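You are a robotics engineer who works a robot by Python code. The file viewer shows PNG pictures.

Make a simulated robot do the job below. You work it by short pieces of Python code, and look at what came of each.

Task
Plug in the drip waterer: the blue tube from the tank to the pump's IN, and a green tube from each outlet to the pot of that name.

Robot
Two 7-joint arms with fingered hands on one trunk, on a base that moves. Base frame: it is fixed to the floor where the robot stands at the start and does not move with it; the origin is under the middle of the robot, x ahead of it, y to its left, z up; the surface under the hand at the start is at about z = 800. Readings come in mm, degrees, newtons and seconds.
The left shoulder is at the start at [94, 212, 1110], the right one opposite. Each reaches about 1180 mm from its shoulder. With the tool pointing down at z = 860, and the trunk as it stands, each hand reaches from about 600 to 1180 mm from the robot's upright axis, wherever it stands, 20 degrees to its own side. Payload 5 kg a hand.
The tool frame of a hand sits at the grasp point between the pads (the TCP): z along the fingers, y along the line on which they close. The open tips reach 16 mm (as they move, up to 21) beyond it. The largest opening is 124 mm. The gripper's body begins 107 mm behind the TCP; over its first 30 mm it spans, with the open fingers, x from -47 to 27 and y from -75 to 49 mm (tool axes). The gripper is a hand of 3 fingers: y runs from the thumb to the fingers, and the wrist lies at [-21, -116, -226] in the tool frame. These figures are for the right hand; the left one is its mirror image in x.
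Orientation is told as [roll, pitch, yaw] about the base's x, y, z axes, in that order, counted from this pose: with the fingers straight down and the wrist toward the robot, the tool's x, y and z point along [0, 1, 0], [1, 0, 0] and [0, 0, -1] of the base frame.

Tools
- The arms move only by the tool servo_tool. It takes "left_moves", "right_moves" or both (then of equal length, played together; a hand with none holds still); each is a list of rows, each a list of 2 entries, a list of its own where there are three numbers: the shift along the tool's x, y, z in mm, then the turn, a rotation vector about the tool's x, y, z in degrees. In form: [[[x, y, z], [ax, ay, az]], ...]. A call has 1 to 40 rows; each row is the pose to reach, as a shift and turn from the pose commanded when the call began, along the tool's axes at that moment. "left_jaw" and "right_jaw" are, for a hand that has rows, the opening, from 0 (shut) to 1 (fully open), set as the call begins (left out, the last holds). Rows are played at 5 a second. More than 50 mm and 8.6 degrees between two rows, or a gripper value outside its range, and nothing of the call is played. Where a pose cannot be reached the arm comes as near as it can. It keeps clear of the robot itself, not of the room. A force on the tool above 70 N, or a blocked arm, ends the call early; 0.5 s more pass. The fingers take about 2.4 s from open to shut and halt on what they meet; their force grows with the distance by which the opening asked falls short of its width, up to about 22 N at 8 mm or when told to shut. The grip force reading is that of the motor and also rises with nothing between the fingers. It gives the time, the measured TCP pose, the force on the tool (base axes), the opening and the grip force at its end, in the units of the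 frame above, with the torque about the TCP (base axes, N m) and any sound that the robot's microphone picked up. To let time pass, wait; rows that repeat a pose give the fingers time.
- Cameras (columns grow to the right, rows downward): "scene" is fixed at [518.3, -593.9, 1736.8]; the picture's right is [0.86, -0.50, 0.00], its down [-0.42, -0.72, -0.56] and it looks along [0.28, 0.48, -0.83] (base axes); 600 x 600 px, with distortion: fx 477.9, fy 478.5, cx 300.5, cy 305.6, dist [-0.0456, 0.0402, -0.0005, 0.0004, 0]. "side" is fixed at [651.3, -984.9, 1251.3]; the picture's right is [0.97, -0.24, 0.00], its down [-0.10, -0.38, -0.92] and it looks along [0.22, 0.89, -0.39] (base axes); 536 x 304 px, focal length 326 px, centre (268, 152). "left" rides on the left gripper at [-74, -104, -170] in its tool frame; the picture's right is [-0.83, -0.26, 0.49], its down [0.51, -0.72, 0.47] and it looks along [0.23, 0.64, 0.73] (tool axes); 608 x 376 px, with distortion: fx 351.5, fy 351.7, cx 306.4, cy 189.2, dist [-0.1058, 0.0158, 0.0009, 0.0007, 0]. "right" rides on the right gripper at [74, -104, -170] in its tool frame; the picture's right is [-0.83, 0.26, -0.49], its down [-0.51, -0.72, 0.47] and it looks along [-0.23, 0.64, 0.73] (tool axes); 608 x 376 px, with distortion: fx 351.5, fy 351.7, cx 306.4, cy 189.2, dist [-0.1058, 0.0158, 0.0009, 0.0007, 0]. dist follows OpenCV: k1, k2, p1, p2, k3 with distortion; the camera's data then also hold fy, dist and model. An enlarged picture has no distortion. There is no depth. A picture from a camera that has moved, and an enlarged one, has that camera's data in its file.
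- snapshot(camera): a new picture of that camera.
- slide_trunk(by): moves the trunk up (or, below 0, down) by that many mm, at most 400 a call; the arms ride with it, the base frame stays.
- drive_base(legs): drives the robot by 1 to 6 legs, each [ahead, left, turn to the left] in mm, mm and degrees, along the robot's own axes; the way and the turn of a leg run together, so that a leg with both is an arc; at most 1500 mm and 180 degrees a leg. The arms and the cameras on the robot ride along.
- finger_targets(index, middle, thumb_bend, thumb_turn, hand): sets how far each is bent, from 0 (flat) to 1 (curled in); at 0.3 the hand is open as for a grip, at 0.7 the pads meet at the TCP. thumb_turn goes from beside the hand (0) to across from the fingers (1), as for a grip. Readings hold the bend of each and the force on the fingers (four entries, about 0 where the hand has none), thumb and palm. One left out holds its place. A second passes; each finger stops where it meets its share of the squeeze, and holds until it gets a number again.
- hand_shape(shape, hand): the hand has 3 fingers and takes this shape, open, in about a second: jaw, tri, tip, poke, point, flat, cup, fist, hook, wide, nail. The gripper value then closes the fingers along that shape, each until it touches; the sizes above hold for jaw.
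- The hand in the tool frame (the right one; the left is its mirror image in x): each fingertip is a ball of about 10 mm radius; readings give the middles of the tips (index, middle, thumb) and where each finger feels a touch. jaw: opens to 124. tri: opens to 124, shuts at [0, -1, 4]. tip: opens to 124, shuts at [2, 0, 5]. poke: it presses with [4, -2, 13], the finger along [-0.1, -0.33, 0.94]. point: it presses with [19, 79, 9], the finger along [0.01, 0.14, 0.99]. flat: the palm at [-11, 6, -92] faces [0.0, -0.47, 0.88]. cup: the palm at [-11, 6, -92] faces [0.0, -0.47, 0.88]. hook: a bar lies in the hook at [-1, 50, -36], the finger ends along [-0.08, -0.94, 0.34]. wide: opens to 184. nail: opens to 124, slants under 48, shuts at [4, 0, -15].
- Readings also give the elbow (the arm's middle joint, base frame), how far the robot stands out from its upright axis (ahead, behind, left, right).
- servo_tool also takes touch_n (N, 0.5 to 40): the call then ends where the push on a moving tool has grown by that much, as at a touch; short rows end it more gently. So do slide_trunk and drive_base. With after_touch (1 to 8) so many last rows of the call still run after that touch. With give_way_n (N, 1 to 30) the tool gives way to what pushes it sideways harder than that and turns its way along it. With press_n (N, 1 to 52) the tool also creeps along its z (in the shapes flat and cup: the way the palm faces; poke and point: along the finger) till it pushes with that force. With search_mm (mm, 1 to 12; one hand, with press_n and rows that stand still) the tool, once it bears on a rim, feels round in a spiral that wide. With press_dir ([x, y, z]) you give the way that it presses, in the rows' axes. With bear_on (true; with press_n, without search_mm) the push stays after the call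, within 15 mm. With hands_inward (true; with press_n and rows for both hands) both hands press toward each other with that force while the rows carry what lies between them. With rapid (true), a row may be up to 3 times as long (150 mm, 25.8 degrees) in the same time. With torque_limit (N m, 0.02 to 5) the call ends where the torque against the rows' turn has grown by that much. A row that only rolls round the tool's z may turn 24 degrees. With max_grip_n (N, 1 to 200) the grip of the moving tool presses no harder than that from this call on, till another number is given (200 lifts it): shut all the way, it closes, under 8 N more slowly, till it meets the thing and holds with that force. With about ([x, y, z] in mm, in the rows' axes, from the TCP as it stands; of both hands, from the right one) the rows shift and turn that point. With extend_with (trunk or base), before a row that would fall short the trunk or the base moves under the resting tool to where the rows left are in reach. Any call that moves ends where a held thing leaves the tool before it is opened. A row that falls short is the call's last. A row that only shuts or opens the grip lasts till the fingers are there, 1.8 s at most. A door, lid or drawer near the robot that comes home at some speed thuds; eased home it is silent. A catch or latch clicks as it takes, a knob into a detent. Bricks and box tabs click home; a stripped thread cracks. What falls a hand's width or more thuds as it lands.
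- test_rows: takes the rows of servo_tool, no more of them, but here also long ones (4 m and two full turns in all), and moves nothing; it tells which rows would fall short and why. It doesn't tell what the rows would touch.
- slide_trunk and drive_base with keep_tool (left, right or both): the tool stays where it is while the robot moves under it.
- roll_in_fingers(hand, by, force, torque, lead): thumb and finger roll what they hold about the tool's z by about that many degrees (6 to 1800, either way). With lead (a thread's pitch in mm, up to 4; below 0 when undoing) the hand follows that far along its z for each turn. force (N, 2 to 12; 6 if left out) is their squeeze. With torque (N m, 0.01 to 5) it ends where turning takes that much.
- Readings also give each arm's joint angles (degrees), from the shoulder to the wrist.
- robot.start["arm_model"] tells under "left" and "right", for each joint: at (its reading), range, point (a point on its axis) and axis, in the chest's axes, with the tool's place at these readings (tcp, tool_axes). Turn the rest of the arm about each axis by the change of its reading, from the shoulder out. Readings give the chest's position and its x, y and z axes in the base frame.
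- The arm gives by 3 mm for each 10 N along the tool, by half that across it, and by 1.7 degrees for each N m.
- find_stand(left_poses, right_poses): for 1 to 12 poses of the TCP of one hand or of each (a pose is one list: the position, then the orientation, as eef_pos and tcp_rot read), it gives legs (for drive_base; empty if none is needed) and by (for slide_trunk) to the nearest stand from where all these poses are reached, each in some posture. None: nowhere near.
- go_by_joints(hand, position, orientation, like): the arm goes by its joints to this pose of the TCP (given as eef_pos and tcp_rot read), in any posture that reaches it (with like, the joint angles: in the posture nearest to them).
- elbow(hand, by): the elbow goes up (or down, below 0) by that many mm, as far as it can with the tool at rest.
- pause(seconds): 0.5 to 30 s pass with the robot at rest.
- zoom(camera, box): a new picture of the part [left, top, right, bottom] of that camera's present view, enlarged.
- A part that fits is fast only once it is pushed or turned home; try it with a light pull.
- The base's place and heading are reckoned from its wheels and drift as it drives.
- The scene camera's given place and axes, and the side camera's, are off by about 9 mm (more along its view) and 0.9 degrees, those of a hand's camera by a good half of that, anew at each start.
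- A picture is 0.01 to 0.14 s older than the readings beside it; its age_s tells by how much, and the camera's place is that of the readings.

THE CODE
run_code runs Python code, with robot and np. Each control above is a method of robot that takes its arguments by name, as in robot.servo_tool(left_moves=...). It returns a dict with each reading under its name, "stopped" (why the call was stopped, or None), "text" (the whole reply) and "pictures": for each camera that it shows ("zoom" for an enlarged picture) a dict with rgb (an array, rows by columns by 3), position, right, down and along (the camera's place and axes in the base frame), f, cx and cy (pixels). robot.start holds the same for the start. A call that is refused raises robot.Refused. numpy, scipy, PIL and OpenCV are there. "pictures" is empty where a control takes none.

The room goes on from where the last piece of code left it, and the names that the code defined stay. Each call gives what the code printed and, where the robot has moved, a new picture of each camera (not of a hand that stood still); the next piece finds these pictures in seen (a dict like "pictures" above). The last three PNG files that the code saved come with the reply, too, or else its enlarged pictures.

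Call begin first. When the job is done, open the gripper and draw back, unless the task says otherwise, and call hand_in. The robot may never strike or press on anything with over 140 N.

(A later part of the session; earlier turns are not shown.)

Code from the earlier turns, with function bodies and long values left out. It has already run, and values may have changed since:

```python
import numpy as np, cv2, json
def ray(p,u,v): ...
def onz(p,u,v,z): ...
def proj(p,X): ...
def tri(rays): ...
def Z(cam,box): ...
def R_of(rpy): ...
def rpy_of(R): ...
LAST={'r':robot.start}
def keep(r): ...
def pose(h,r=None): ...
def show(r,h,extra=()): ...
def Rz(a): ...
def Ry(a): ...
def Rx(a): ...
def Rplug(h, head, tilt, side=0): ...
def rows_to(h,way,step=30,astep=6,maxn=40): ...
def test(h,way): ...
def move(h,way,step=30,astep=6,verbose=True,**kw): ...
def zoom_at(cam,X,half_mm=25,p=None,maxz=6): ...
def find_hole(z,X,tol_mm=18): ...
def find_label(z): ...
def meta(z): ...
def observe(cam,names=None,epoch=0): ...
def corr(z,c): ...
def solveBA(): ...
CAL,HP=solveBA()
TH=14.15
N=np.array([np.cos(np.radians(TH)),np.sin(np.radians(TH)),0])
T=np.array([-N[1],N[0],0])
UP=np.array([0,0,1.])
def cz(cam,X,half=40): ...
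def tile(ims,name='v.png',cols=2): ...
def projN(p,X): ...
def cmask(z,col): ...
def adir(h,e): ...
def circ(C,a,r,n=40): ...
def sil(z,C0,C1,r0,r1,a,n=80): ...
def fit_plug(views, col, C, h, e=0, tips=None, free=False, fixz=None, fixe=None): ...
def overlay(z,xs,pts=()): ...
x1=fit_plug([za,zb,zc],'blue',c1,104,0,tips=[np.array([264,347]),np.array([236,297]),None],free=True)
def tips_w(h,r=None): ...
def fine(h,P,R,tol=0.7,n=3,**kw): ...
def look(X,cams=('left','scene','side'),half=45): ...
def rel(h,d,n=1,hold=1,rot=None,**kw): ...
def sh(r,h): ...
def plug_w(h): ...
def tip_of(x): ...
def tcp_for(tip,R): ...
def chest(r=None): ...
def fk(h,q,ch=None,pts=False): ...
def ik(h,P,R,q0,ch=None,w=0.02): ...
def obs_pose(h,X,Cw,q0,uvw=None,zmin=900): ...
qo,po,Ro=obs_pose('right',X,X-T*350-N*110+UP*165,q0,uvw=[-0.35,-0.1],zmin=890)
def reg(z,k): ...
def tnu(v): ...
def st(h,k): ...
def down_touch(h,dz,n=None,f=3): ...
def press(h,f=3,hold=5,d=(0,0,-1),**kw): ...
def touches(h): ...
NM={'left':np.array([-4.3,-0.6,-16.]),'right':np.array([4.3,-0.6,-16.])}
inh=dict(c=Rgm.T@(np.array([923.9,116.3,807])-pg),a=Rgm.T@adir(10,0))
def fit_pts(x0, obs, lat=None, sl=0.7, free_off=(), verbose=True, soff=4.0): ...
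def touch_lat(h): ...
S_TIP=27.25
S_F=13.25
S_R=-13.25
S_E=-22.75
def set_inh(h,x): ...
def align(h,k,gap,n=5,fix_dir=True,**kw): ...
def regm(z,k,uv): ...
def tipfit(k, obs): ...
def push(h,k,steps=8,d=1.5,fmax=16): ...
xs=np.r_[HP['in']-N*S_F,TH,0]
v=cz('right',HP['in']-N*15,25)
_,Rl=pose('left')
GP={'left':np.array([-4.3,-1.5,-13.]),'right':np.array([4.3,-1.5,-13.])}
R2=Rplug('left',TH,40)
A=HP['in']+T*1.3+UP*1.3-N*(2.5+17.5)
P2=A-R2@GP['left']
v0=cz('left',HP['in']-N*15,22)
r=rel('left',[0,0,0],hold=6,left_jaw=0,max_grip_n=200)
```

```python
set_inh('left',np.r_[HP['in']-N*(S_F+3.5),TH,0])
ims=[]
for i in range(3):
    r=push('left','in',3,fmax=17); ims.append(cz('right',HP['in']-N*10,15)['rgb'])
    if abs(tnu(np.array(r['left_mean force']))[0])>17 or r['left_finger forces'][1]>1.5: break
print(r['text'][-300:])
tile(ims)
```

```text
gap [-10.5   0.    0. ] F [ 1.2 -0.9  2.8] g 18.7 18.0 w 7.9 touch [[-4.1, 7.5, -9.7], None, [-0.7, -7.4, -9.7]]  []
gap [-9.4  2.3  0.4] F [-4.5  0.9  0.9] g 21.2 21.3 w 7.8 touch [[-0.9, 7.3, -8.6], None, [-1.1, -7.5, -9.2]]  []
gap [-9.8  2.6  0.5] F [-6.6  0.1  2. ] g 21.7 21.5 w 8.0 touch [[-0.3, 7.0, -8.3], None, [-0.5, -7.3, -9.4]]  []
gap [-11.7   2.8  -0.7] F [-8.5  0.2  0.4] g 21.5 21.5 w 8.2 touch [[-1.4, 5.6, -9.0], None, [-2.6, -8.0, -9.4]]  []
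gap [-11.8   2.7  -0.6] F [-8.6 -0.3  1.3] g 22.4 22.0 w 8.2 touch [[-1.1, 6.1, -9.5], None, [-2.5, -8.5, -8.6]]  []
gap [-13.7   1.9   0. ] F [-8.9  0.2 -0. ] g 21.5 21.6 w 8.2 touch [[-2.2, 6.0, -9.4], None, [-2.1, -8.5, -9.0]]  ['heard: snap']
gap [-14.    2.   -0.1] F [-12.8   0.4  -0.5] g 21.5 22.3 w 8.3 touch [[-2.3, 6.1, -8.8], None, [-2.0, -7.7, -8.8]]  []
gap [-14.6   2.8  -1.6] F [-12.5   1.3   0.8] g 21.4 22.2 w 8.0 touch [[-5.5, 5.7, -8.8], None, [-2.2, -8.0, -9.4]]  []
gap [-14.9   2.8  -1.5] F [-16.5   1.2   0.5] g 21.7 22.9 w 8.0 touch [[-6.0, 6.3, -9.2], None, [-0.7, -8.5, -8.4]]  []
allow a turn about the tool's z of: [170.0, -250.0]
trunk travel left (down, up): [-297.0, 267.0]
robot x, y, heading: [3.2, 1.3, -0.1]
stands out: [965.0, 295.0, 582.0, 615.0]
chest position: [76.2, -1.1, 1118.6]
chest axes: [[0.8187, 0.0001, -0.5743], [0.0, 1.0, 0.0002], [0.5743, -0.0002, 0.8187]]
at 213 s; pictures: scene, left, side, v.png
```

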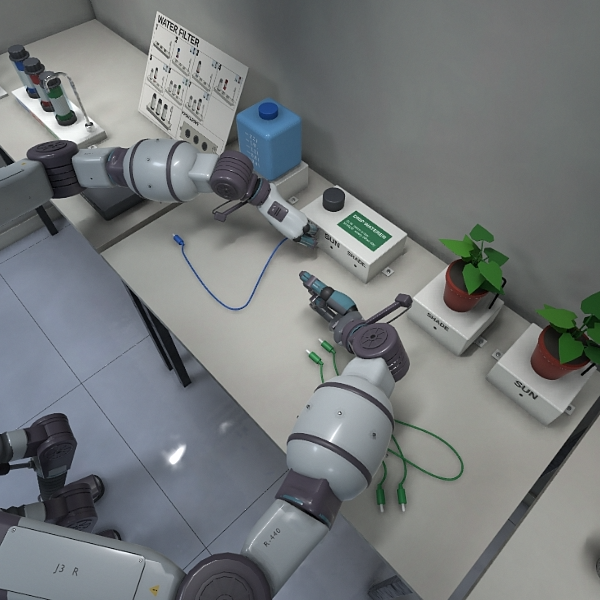

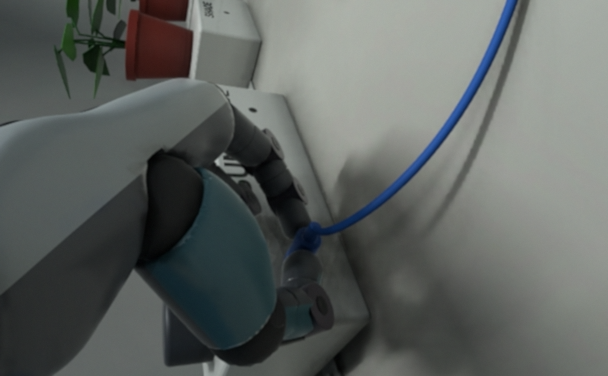

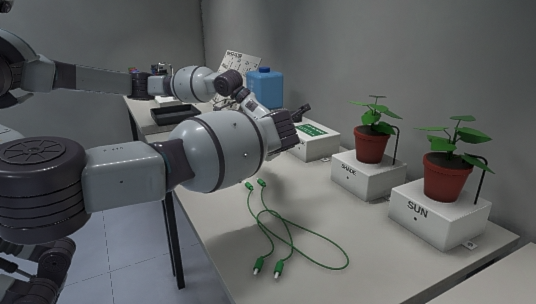

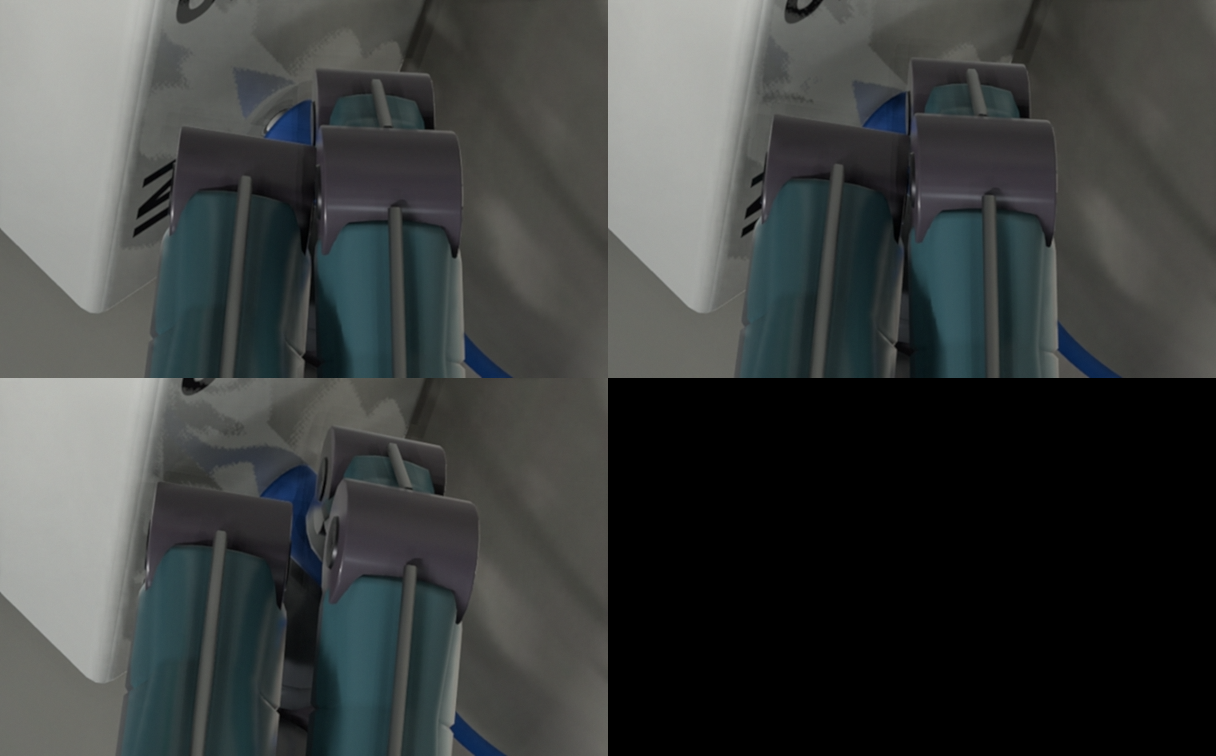

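```python
def Fm(h):
    r=LAST['r']; return tnu(np.array(r.get(h+'_mean force',r[h+'_ft_force'])))
def relax(h,k,target=-1.0,n=8):
    for i in range(n):
        F=Fm(h)
        if F[0]>target-1.0: break
        r=rel(h,N*max(-2.5,0.28*(F[0]-target))+T*0.15*F[1]+UP*0.15*F[2],n=1,hold=3); st(h,k)
def release(h,op=26):
    r=rel(h,[0,0,0],hold=6,**{h+'_jaw':op/124}); sh(r,h)
    r=rel(h,-N*15+UP*32,n=6,touch_n=4); sh(r,h)
relax('left','in',3.0)
r=rel('left',N*1.0,hold=3); st('left','in')
release('left')
v=cz('right',HP['in']-N*15,25); tile([v['rgb'],cz('left',HP['in']-N*15,22)['rgb'],overlay(v,[xs])])
```

```text
gap [-14.6   2.7  -1.3] F [-12.3   1.5   1. ] g 21.0 23.2 w 7.9 touch [[-4.4, 5.8, -9.7], None, [-2.0, -8.4, -8.4]]  []
gap [-14.5   1.9  -1.3] F [-7.2 -0.9  0.1] g 21.0 20.3 w 6.9 touch [[-4.0, 7.0, -9.0], None, [-0.8, -8.3, -8.0]]  []
gap [-14.    2.1  -0.7] F [-2.3 -0.6  1.2] g 19.4 18.8 w 6.4 touch [[-4.0, 7.0, -8.3], None, [0.1, -7.8, -8.5]]  []
gap [-13.8   1.2   0.3] F [ 0.3 -1.   0.1] g 19.7 18.7 w 6.7 touch [[-3.7, 7.4, -9.8], None, [-0.2, -7.8, -9.2]]  []
gap [-13.8   1.2   0.3] F [ 0.6 -0.9 -0.3] g 19.6 18.9 w 6.7 touch [[-3.6, 7.0, -9.0], None, [0.3, -8.2, -9.1]]  []
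gap [-13.6   0.9   0.2] F [ 3.  -1.   0.9] g 19.1 18.3 w 5.9 touch [[-4.1, 7.6, -9.2], None, [-0.5, -7.7, -9.6]]  []
gap [-13.7   1.    0.2] F [ 0.7 -0.2  0.3] g 19.0 18.8 w 5.9 touch [[-4.3, 6.7, -8.4], None, [-0.4, -7.1, -8.6]]  []
t 222.1 None p [945.2, 120.8, 835.4] F [-0.01, 0.06, 0.01] w 27.1 g 0.1 [0.1, 0.1, 0.0, 0.1, 0.0, 0.1] tips [-4.3, 23.6, -13.8] [-2.4, -25.2, -16.2] touch None
t 224.2 None p [930.8, 118.2, 866.4] F [0.2, 0.2, 0.2] w 27.1 g 0.1 [0.0, 0.1, 0.0, 0.1, 0.1, 0.1] tips [-4.3, 23.6, -13.8] [-2.4, -25.2, -16.2] touch None
at 224 s; pictures: scene, left, side, v.png
```

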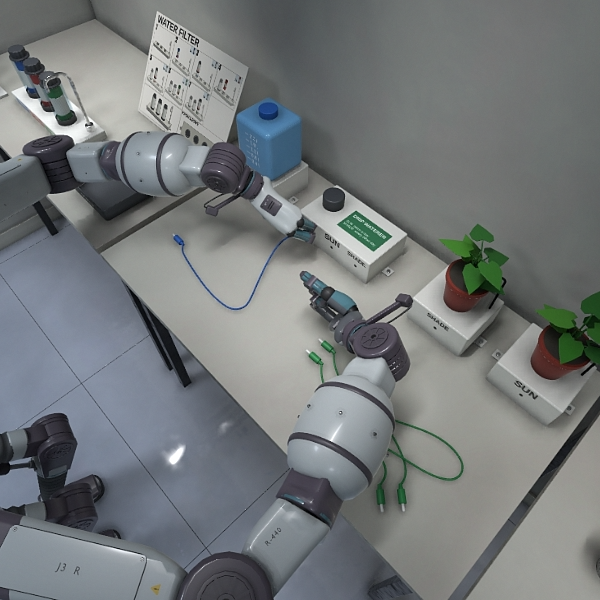

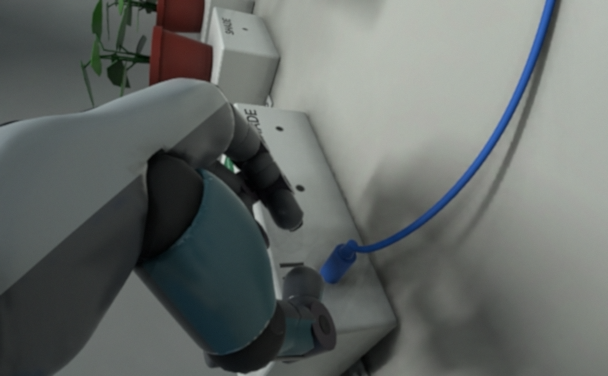

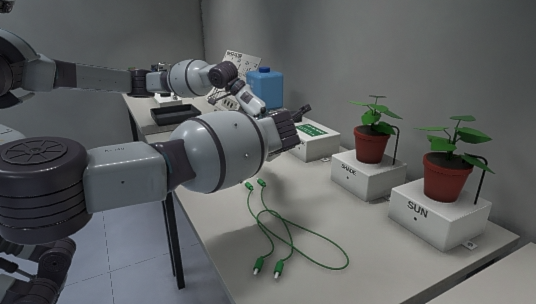

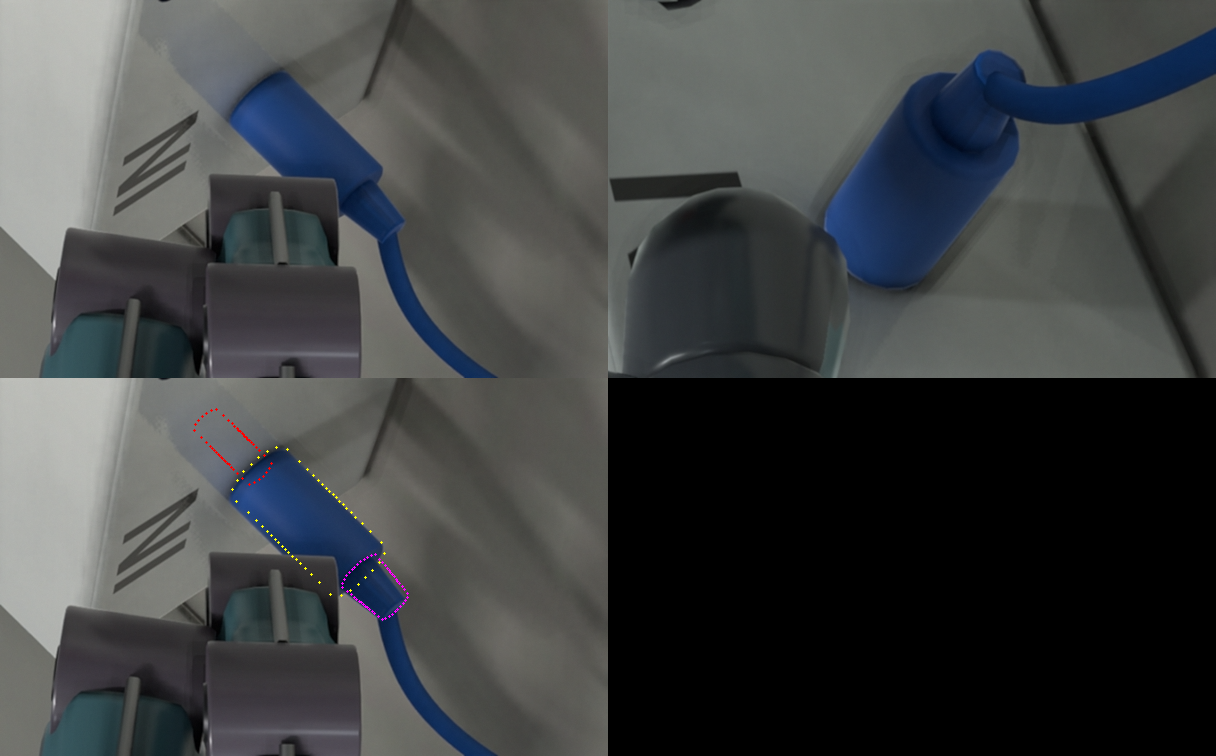

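```python
p,_=pose('left')
move('left',[(p-N*40+UP*30,None),([690,290,880],Rplug('left',100,30))],step=25,astep=6,left_jaw=26/124)
V=[cz('left',x1[:3],30),cz('scene',x1[:3],30),cz('right',x1[:3],30)]
V=[v for v in V if v]
xb=fit_plug(V[:2],'blue',x1[:3],x1[3],0,fixz=806.3,fixe=0); print(xb)
tile([overlay(z,[xb]) for z in V])
```

```text
left at [690.3 288.6 881.1] [29.7, 0.3, 10.2] err [ 0.3 -1.4  1.1] 0.5 stop None F [0.8, -0.1, -0.5] w 27.1 elbow [401.4, 560.5, 986.5]
[654.9 282.  806.3 102.3  -0. ]
at 228 s; pictures: scene, left, side, v.png
```

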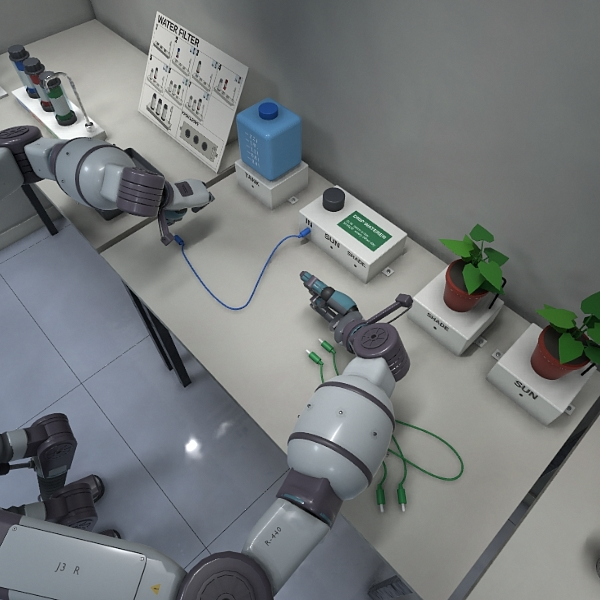

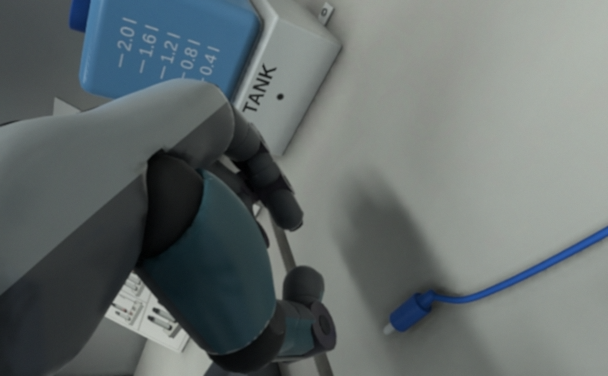

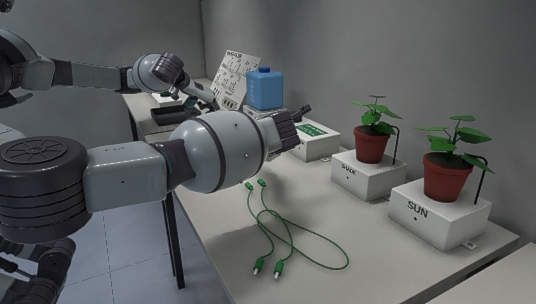

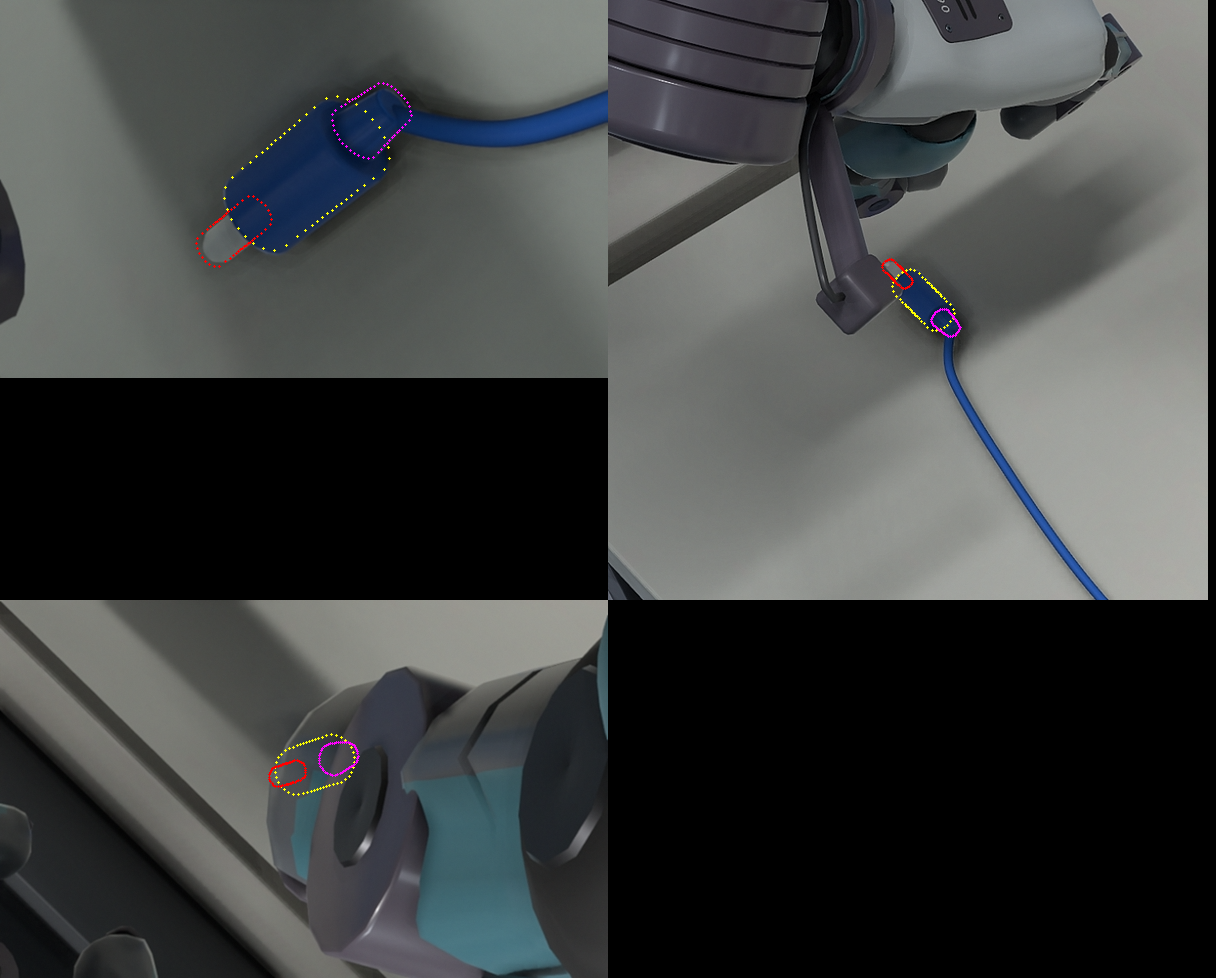

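```python
def pick(h,xp,tilt=30,back=3.5,op=25,col='blue',Rf=None):
    hd=xp[3]; Rg=(Rf or Rplug)(h,hd,tilt); G=xp[:3]-adir(hd,0)*back; G[2]=812.5
    Pg=G-Rg@NM[h]
    move(h,[(Pg+[0,0,45],Rg),(Pg+[0,0,22],Rg)],step=15,**{h+'_jaw':op/124})
    p,_=pose(h); rel(h,np.r_[(Pg-p)[:2]*0.7,-12],n=3,touch_n=4)
    r=down_touch(h,18); r=press(h,3); sh(r,h); print(tips_w(h)[[0,2]],touches(h))
    v0=cz(h,xp[:3],25)
    if pose(h)[0][2]>Pg[2]+3.5: print('too high, stop'); tile([v0['rgb']]); return None
    r=press(h,3,hold=8,max_grip_n=5,**{h+'_jaw':0}); sh(r,h)
    pg,Rgm=pose(h)
    inh['c']=Rgm.T@(np.r_[xp[:2],804.0]-pg); inh['c'][1]=-1.5; inh['a']=Rgm.T@adir(hd,0)
    r=rel(h,[0,0,8],n=3,hold=3); sh(r,h)
    r=rel(h,[0,0,0],hold=7,max_grip_n=12,**{h+'_jaw':0}); sh(r,h)
    r=rel(h,[0,0,0],hold=7,max_grip_n=200,**{h+'_jaw':0}); sh(r,h)
    x=plug_w(h); v1=cz(h,x[:3],25)
    tile([v0['rgb'],v1['rgb'],overlay(v0,[xp]),overlay(v1,[x])]); print(inh)
    return v0,v1
vv=pick('left',xb)
```

```text
left at [651.6 289.9 820.5] [30.0, -0.2, 12.1] err [-2.1 -0.2 -2.3] 0.3 stop None F [1.0, -0.2, -0.4] w 25.2 elbow [378.1, 576.5, 977.9]
t 234.5 None p [654.9, 290.7, 800.4] F [0.1, -0.03, 2.35] w 25.4 g 0.0 [3.1, 0.0, 0.0, 0.0, 0.0, 0.0] tips [-4.1, 22.9, -14.2] [-2.1, -23.3, -15.6] touch [[-9.6, 17.1, -3.7], None, None]
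[[679.5 285.1 810.7]
 [634.1 276.4 812.8]] [[673.8, 284.3, 798.8], None, None]
t 236.9 None p [655.1, 290.7, 800.3] F [0.79, 0.08, 2.98] w 9.5 g 5.4 [6.6, 0.1, 0.0, 0.1, 4.1, 0.0] tips [-5.5, 12.5, -14.8] [-2.8, -17.1, -17.1] touch [[-6.7, 6.2, -7.9], None, [-2.3, -9.1, -10.7]]
t 238.2 None p [655.2, 290.7, 807.3] F [-0.24, -0.2, -0.2] w 8.4 g 3.6 [2.4, 0.0, 0.0, 0.1, 2.5, 0.1] tips [-5.6, 14.3, -13.9] [-2.8, -16.7, -15.7] touch [[-4.6, 5.5, -11.9], None, [-4.4, -8.6, -13.4]]
t 239.9 None p [655.3, 290.7, 807.2] F [-0.13, -0.09, 0.06] w 8.3 g 5.0 [4.6, 0.0, 0.1, 0.0, 4.6, 0.0] tips [-5.6, 14.3, -13.9] [-3.0, -16.9, -17.2] touch [[-4.8, 6.1, -11.1], None, [-2.8, -8.7, -11.7]]
t 241.6 None p [655.3, 290.7, 807.2] F [0.01, 0.06, -0.13] w 7.4 g 10.1 [8.5, 0.1, 0.0, 0.0, 8.4, 0.1] tips [-5.6, 14.3, -13.9] [-3.1, -17.0, -16.4] touch [[-3.7, 5.3, -9.2], None, [-0.8, -8.5, -8.5]]
{'c': array([-5.5, -1.5, -7.5]), 'a': array([ 0.9, -0. ,  0.5])}
at 242 s; pictures: scene, left, side, v.png
```

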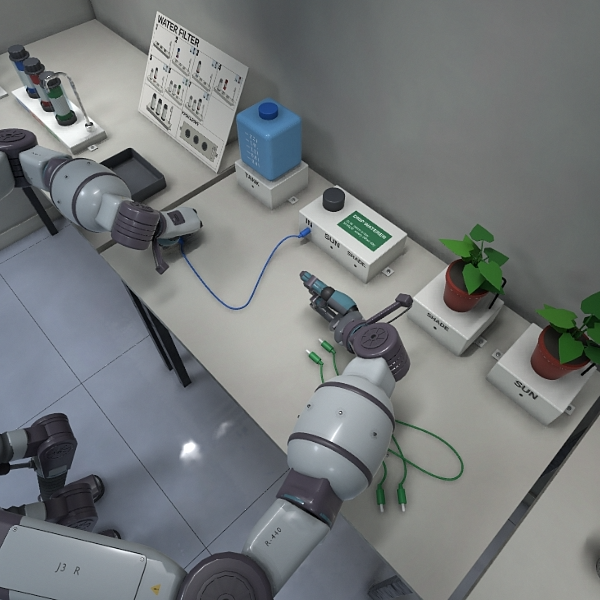

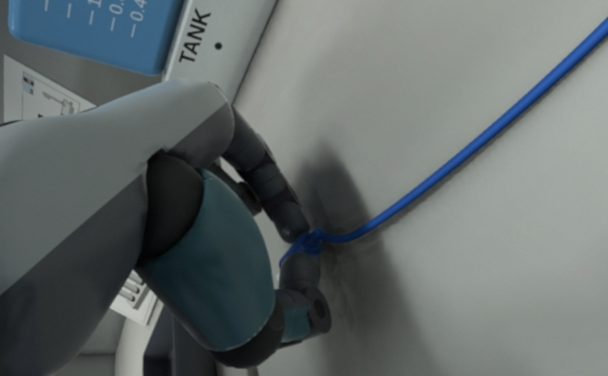

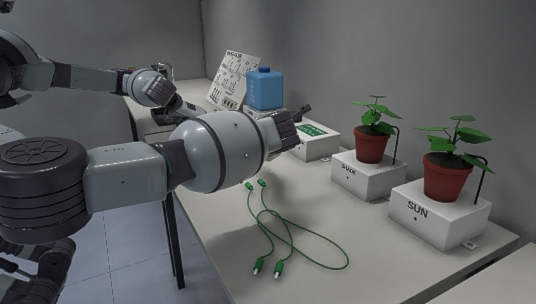

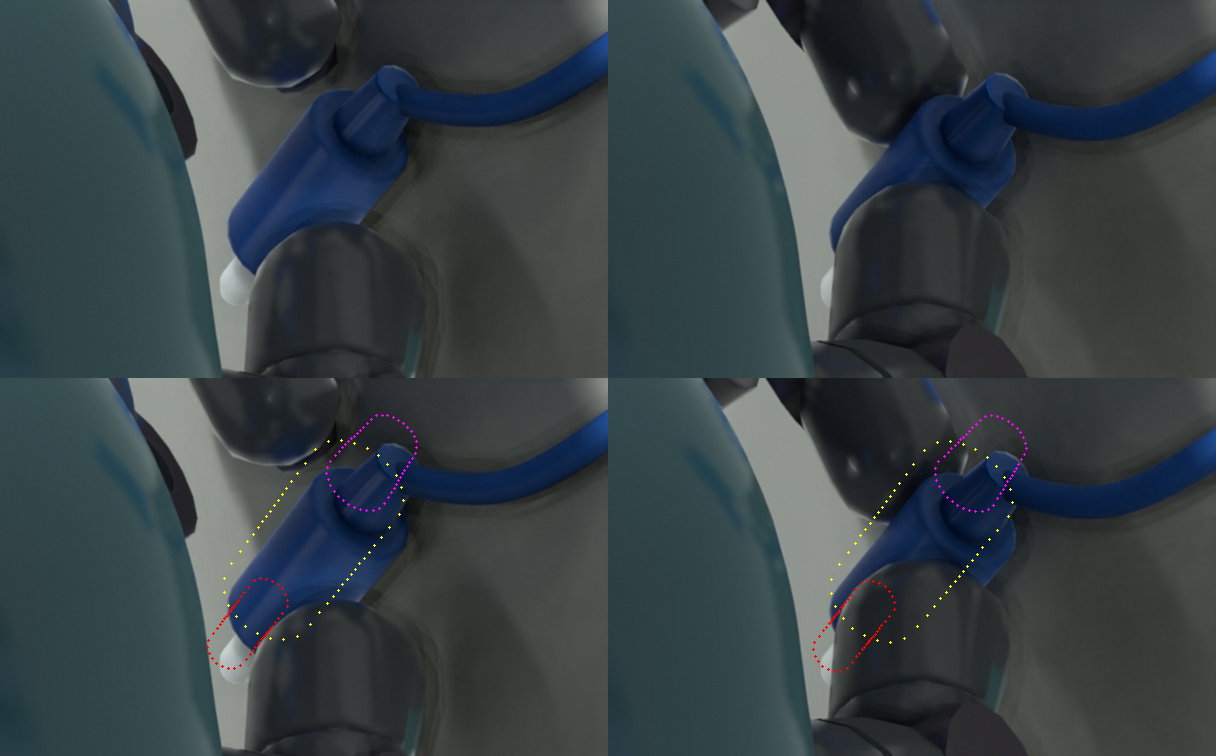

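```python
Ri=Rplug('left',TH,30); p,_=pose('left')
r=move('left',[(p+UP*25,None),([760,310,840],Rplug('left',55,30)),(tcp_for(HP['tank']-N*20,Ri),Ri)],step=12,astep=4); sh(r,'left')
pr2=po+[0,0,25]+T*130+N*10
print(test('right',[(pr2,Ro)]))
move('right',[(pr2,Ro)],step=20)
x=plug_w('left'); print(x)
V=[reg(cz('right',HP['tank']-N*30,35),'tank'),cz('left',x[:3],22)]
tile([z['rgb'] for z in V]+[overlay(z,[x],[HP['tank']]) for z in V])
```

```text
left at [861.5 324.5 834.4] [30.2, -0.1, -75.3] err [0.6 1.  1.1] 0.6 stop None F [0.0, -0.8, -1.0] w 6.0 elbow [348.2, 612.1, 1032.7]
t 247.5 None p [861.5, 324.5, 834.4] F [0.0, -0.8, -1.0] w 6.0 g 9.4 [9.2, 0.0, 0.0, 0.1, 9.5, 0.0] tips [-6.0, 12.3, -14.0] [-3.1, -17.0, -16.4] touch [[-2.1, 4.3, -8.0], None, [-1.1, -8.6, -7.6]]
every row is in reach
right fingertips at the last pose, as now bent (base frame): [[817.0, 60.0, 908.0], [811.0, -8.0, 924.0], [803.0, 48.0, 956.0]]
right at [810.   51.1 931.2] [113.0, 71.2, 36.3] err [ 0.1  1.6 -0.3] 0.4 stop None F [0.2, 0.5, -0.1] w 29.5 elbow [481.8, -486.3, 1037.3]
[853.1 323.7 838.1  14.9   0.2]
no hole
at 249 s; pictures: scene, right, left, side, v.png
```

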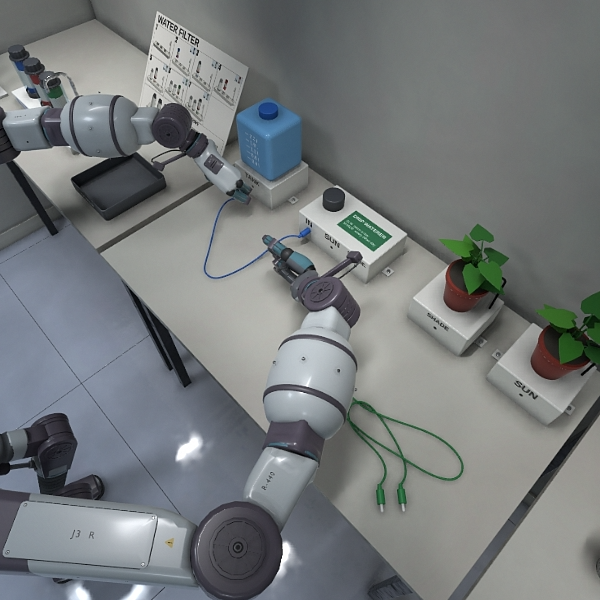

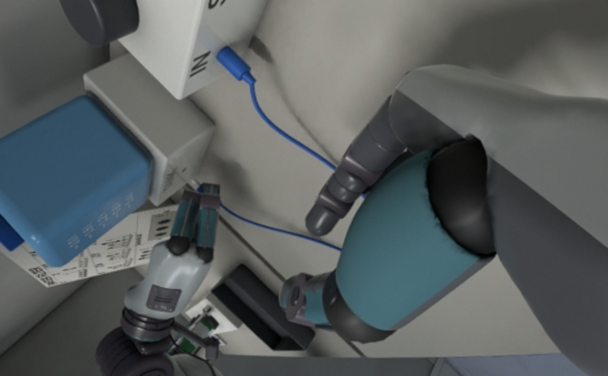

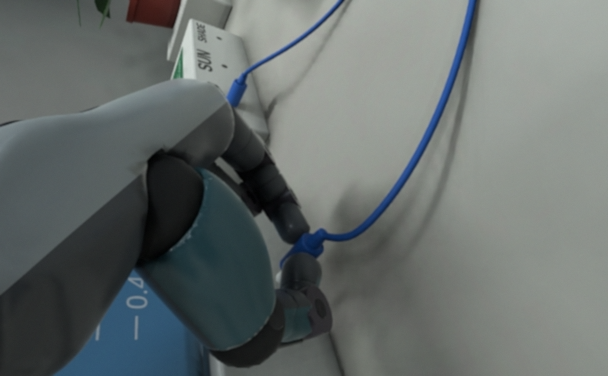

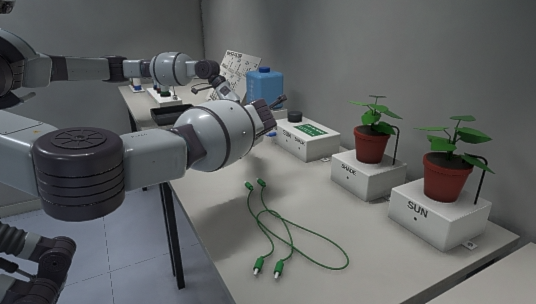

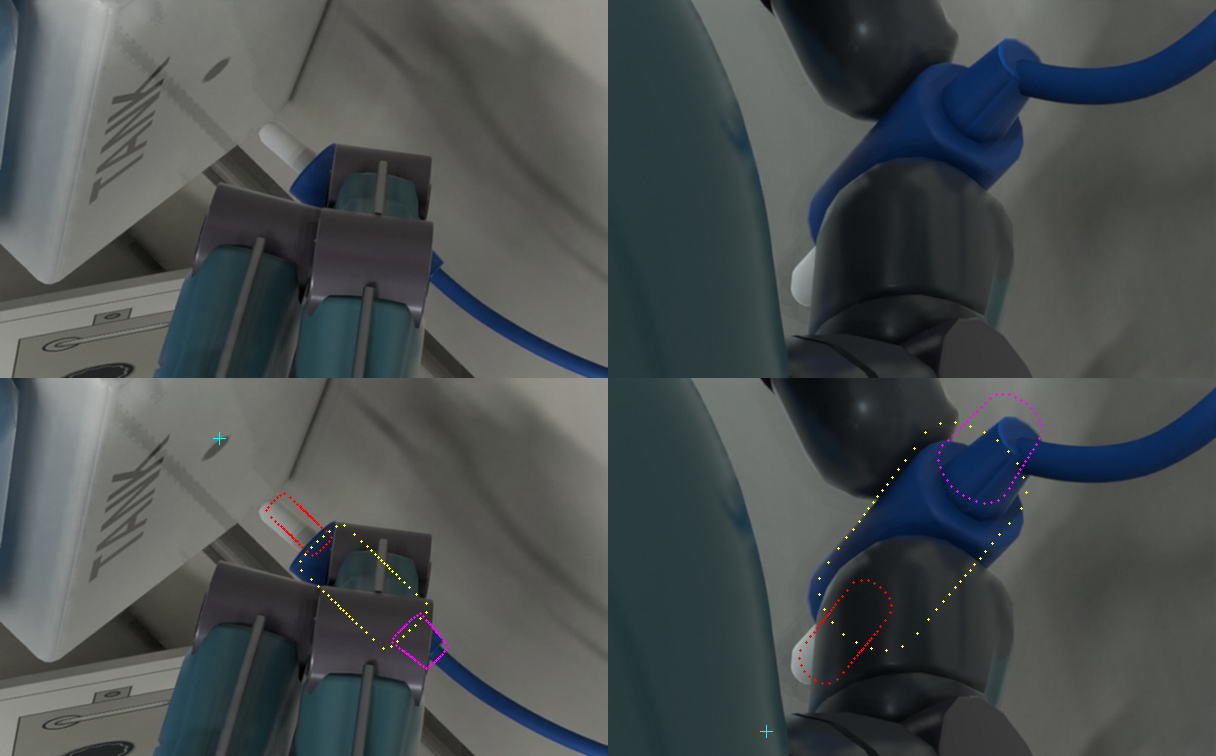

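```python
V[0]=regm(V[0],'tank',(216,70))
xn=fit_pts(x,[(V[0],[(S_TIP,266,130,2),(S_E,432,266,4),(S_F,312,175,4)]),(V[1],[(S_E,408,57,3),(S_R,365,118,5),(S_TIP,200,283,5)])],lat=touch_lat('left'),free_off=(1,))
set_inh('left',xn); print(tnu(HP['tank']-tip_of(xn)))
align('left','tank',3.5,touch_n=3)
x=plug_w('left')
V=[cz('right',HP['tank']-N*15,25),cz('left',HP['tank']-N*8,18)]
tile([z['rgb'] for z in V]+[overlay(z,[x],[HP['tank']]) for z in V])
```

```text
fit [855.1 324.7 836.7  13.8   3.5  -1.   -0.4] sd [0.4 0.7 0.5 0.9 0.8 0.6 0.8] res [-0.4 -0.8  0.5  2.6  0.2 -1.2 -0.2 -0.1  0.6  0.5 -0.1 -2.1 -0.9  1.3 -0.1 -0.1  0.4  0.3  0.1 -0.2]
[16.9 -0.8 -1.4]
gap [ 5.  -0.  -0.6] F [-0.1  0.5  0. ] g 9.0 8.9 w 6.4 touch [[-2.0, 5.3, -8.8], None, [-0.9, -9.7, -8.6]]  []
at 251 s; pictures: scene, left, side, v.png
```

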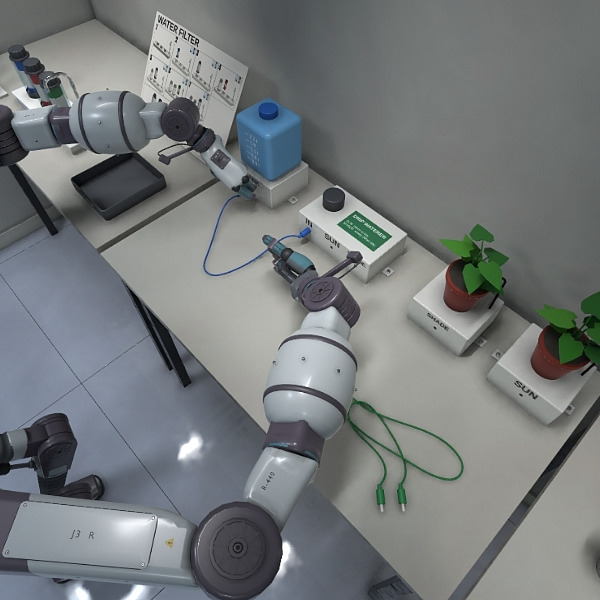

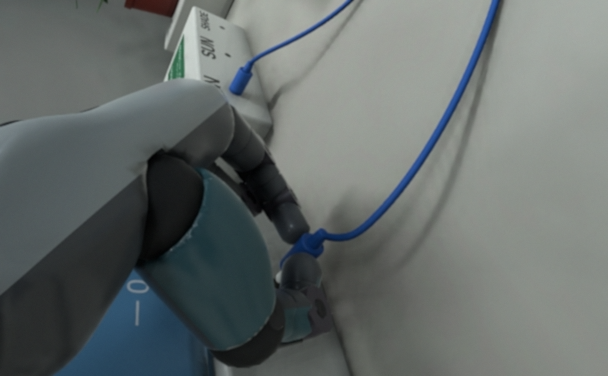

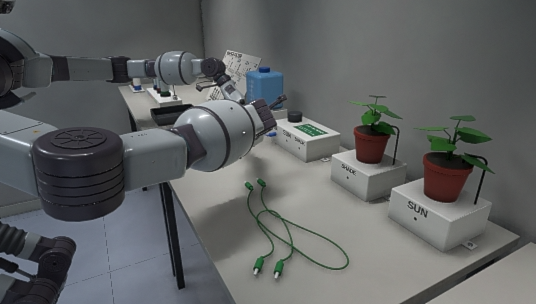

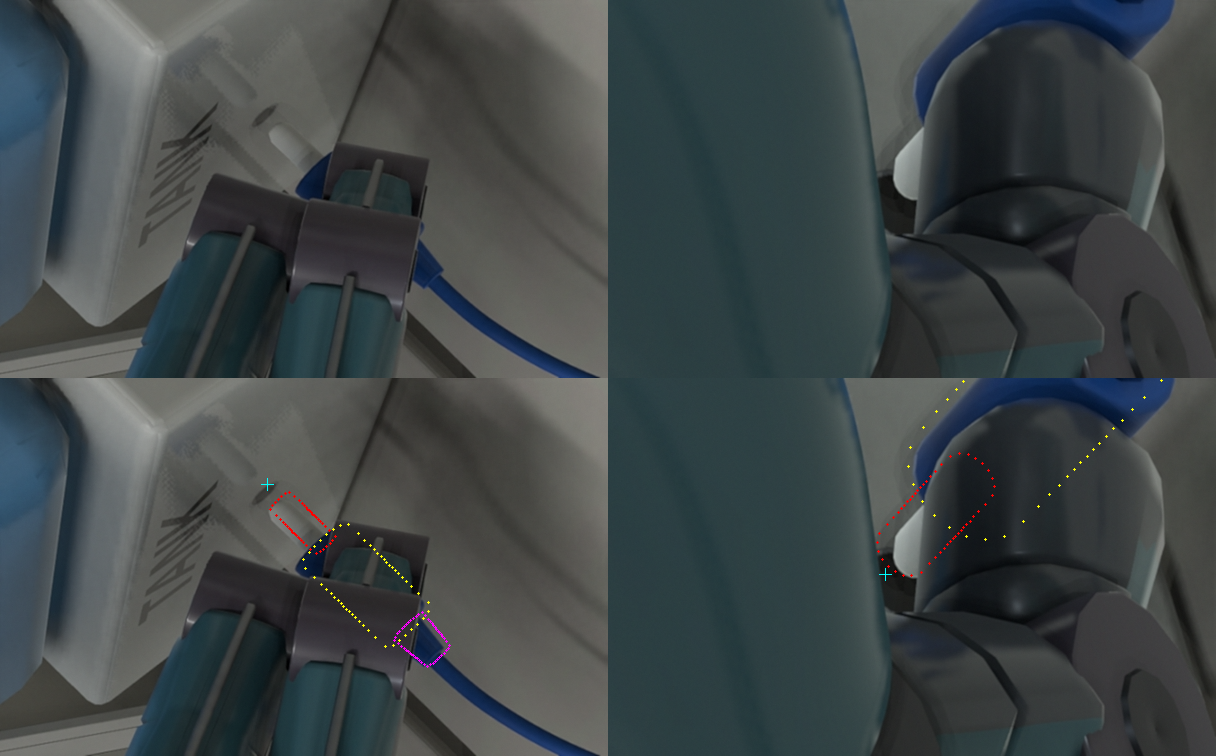

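```python
def trim(h,k,obs):
    Xt=tipfit(k,obs); e=HP[k]-Xt; x=plug_w(h); x[:3]+=Xt-tip_of(x); set_inh(h,x)
    r=rel(h,T*(e@T)+UP*e[2]+N*max(0,e@N-2),n=2,hold=3); st(h,k)
def push(h,k,steps=8,d=1.5,fmax=14):
    snap=False
    for i in range(steps):
        F=Fm(h)
        r=rel(h,N*d+T*0.2*F[1]+UP*0.2*F[2],n=2,hold=3); st(h,k)
        F=Fm(h); snap|='snap' in r['text']
        if r[h+'_finger forces'][1]>0.5: print('   mid',r[h+'_finger forces'][1])
        if snap or r['stopped'] or abs(F[0])>fmax or np.linalg.norm(F[1:])>5 or r[h+'_finger forces'][1]>2.5: break
        if abs(F[0])>3.5 and (HP[k]-tip_of(plug_w(h)))@N>-2.5: print('early resistance'); break
    return snap
trim('left','tank',[(V[0],(264,116),(276,131)),(V[1],(283,205),(306,178))])
push('left','tank',4)
tile([cz('right',HP['tank']-N*15,25)['rgb'],cz('left',HP['tank']-N*15,22)['rgb']])
```

```text
tip->hole [ 4.7  0.2 -0.3] [0.49, 0.49]
gap [ 2.3  0.  -0.9] F [-0.2  0.1 -0. ] g 8.8 8.9 w 6.4 touch [[-1.4, 4.8, -8.1], None, [-1.2, -9.1, -8.4]]  []
gap [ 0.9 -0.5  0.3] F [ 0.1 -0.2 -0. ] g 8.9 8.9 w 6.4 touch [[-1.9, 4.6, -7.9], None, [-0.1, -8.8, -7.4]]  []
gap [-1.4 -0.6  0.8] F [0.3 0.  0.1] g 8.9 8.9 w 6.4 touch [[-1.9, 4.7, -7.9], None, [-1.1, -8.8, -7.6]]  []
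gap [-3.7 -0.6 -0.5] F [-1.2  1.  -0.5] g 9.2 10.1 w 6.4 touch [[-2.1, 4.6, -7.7], None, [0.1, -9.0, -7.3]]  []
gap [-3.9 -1.2  1.4] F [-2.   2.  -0.1] g 17.1 19.2 w 5.7 touch [[-2.2, 4.7, -6.9], None, [2.0, -8.6, -7.6]]  []
at 257 s; pictures: scene, left, side, v.png
```

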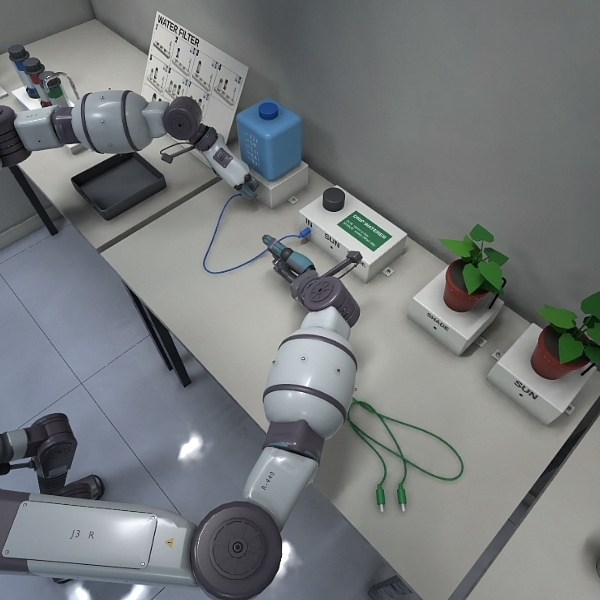

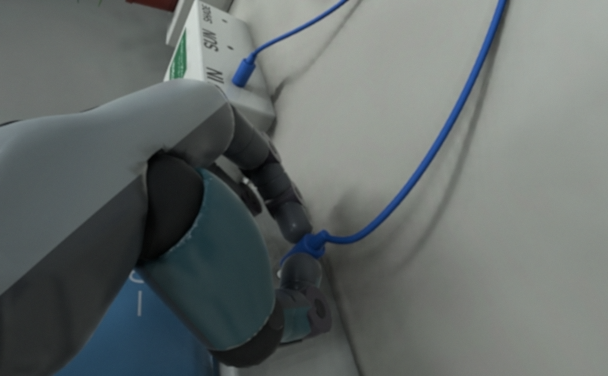

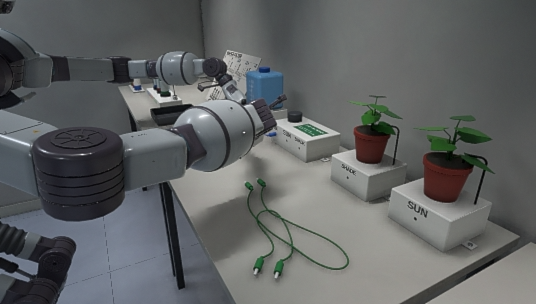

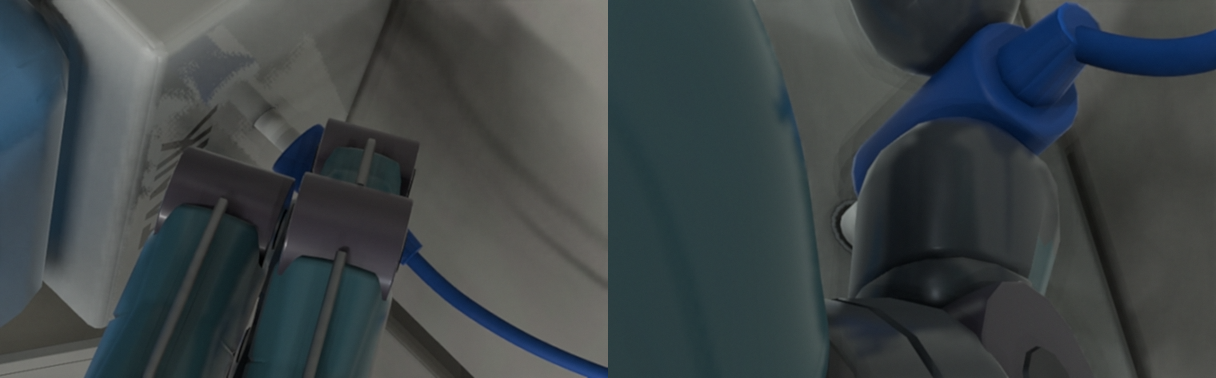

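```python
s=push('left','tank',13); print(s)
tile([cz('right',HP['tank']-N*15,25)['rgb'],cz('left',HP['tank']-N*15,22)['rgb']])
```

```text
gap [-5.4 -0.7  1.1] F [-3.5  1.2 -0.3] g 19.3 21.0 w 5.6 touch [[-0.9, 4.8, -6.8], None, [0.9, -9.8, -6.2]]  []
gap [-6.2 -2.2  0.8] F [-2.9  0.2 -1.3] g 20.0 20.1 w 5.6 touch [[-1.6, 5.4, -6.7], None, [0.7, -10.4, -6.7]]  []
gap [-6.7 -2.1  0.8] F [-4.9  0.1 -1. ] g 21.4 21.3 w 5.6 touch [[-0.2, 5.2, -6.9], None, [1.6, -10.0, -6.3]]  []
gap [-7.6  0.2  1.6] F [-6.5  0.7  0.2] g 20.9 21.7 w 5.7 touch [[-0.2, 5.7, -6.9], None, [1.2, -10.7, -5.8]]  []
gap [-8.8 -0.6  0.1] F [-8.   0.  -0.3] g 21.7 21.2 w 5.7 touch [[-0.7, 4.4, -7.2], None, [1.1, -10.4, -5.8]]  []
gap [-10.1  -1.1   1.5] F [-10.   -0.    0.5] g 20.7 20.6 w 5.7 touch [[-0.1, 5.0, -7.1], None, [0.0, -10.1, -5.8]]  []
gap [-10.6  -0.8   1.4] F [-11.2   1.8   1.2] g 19.6 21.6 w 5.8 touch [[-1.5, 4.6, -5.9], None, [-0.3, -10.2, -6.0]]  []
gap [-11.9  -0.2  -1.3] F [-11.    0.9   1. ] g 19.9 21.2 w 6.1 touch [[-0.4, 5.1, -6.9], [26.0, 29.1, -32.4], [-0.3, -10.2, -6.3]]  []
gap [-12.9  -0.1   1.2] F [-11.3   1.    0.5] g 20.1 20.9 w 6.1 touch [[-1.4, 4.7, -7.3], [25.0, 28.5, -33.2], [-0.8, -10.4, -6.0]]  []
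   mid 1.7
gap [-15.6  -0.2  -0.6] F [-14.2   0.5   0.5] g 19.7 21.0 w 6.1 touch [[-1.0, 5.1, -7.4], [23.4, 28.8, -32.9], [-0.1, -10.1, -6.1]]  ['heard: snap']
   mid 4.6
True
at 268 s; pictures: scene, left, side, v.png
```

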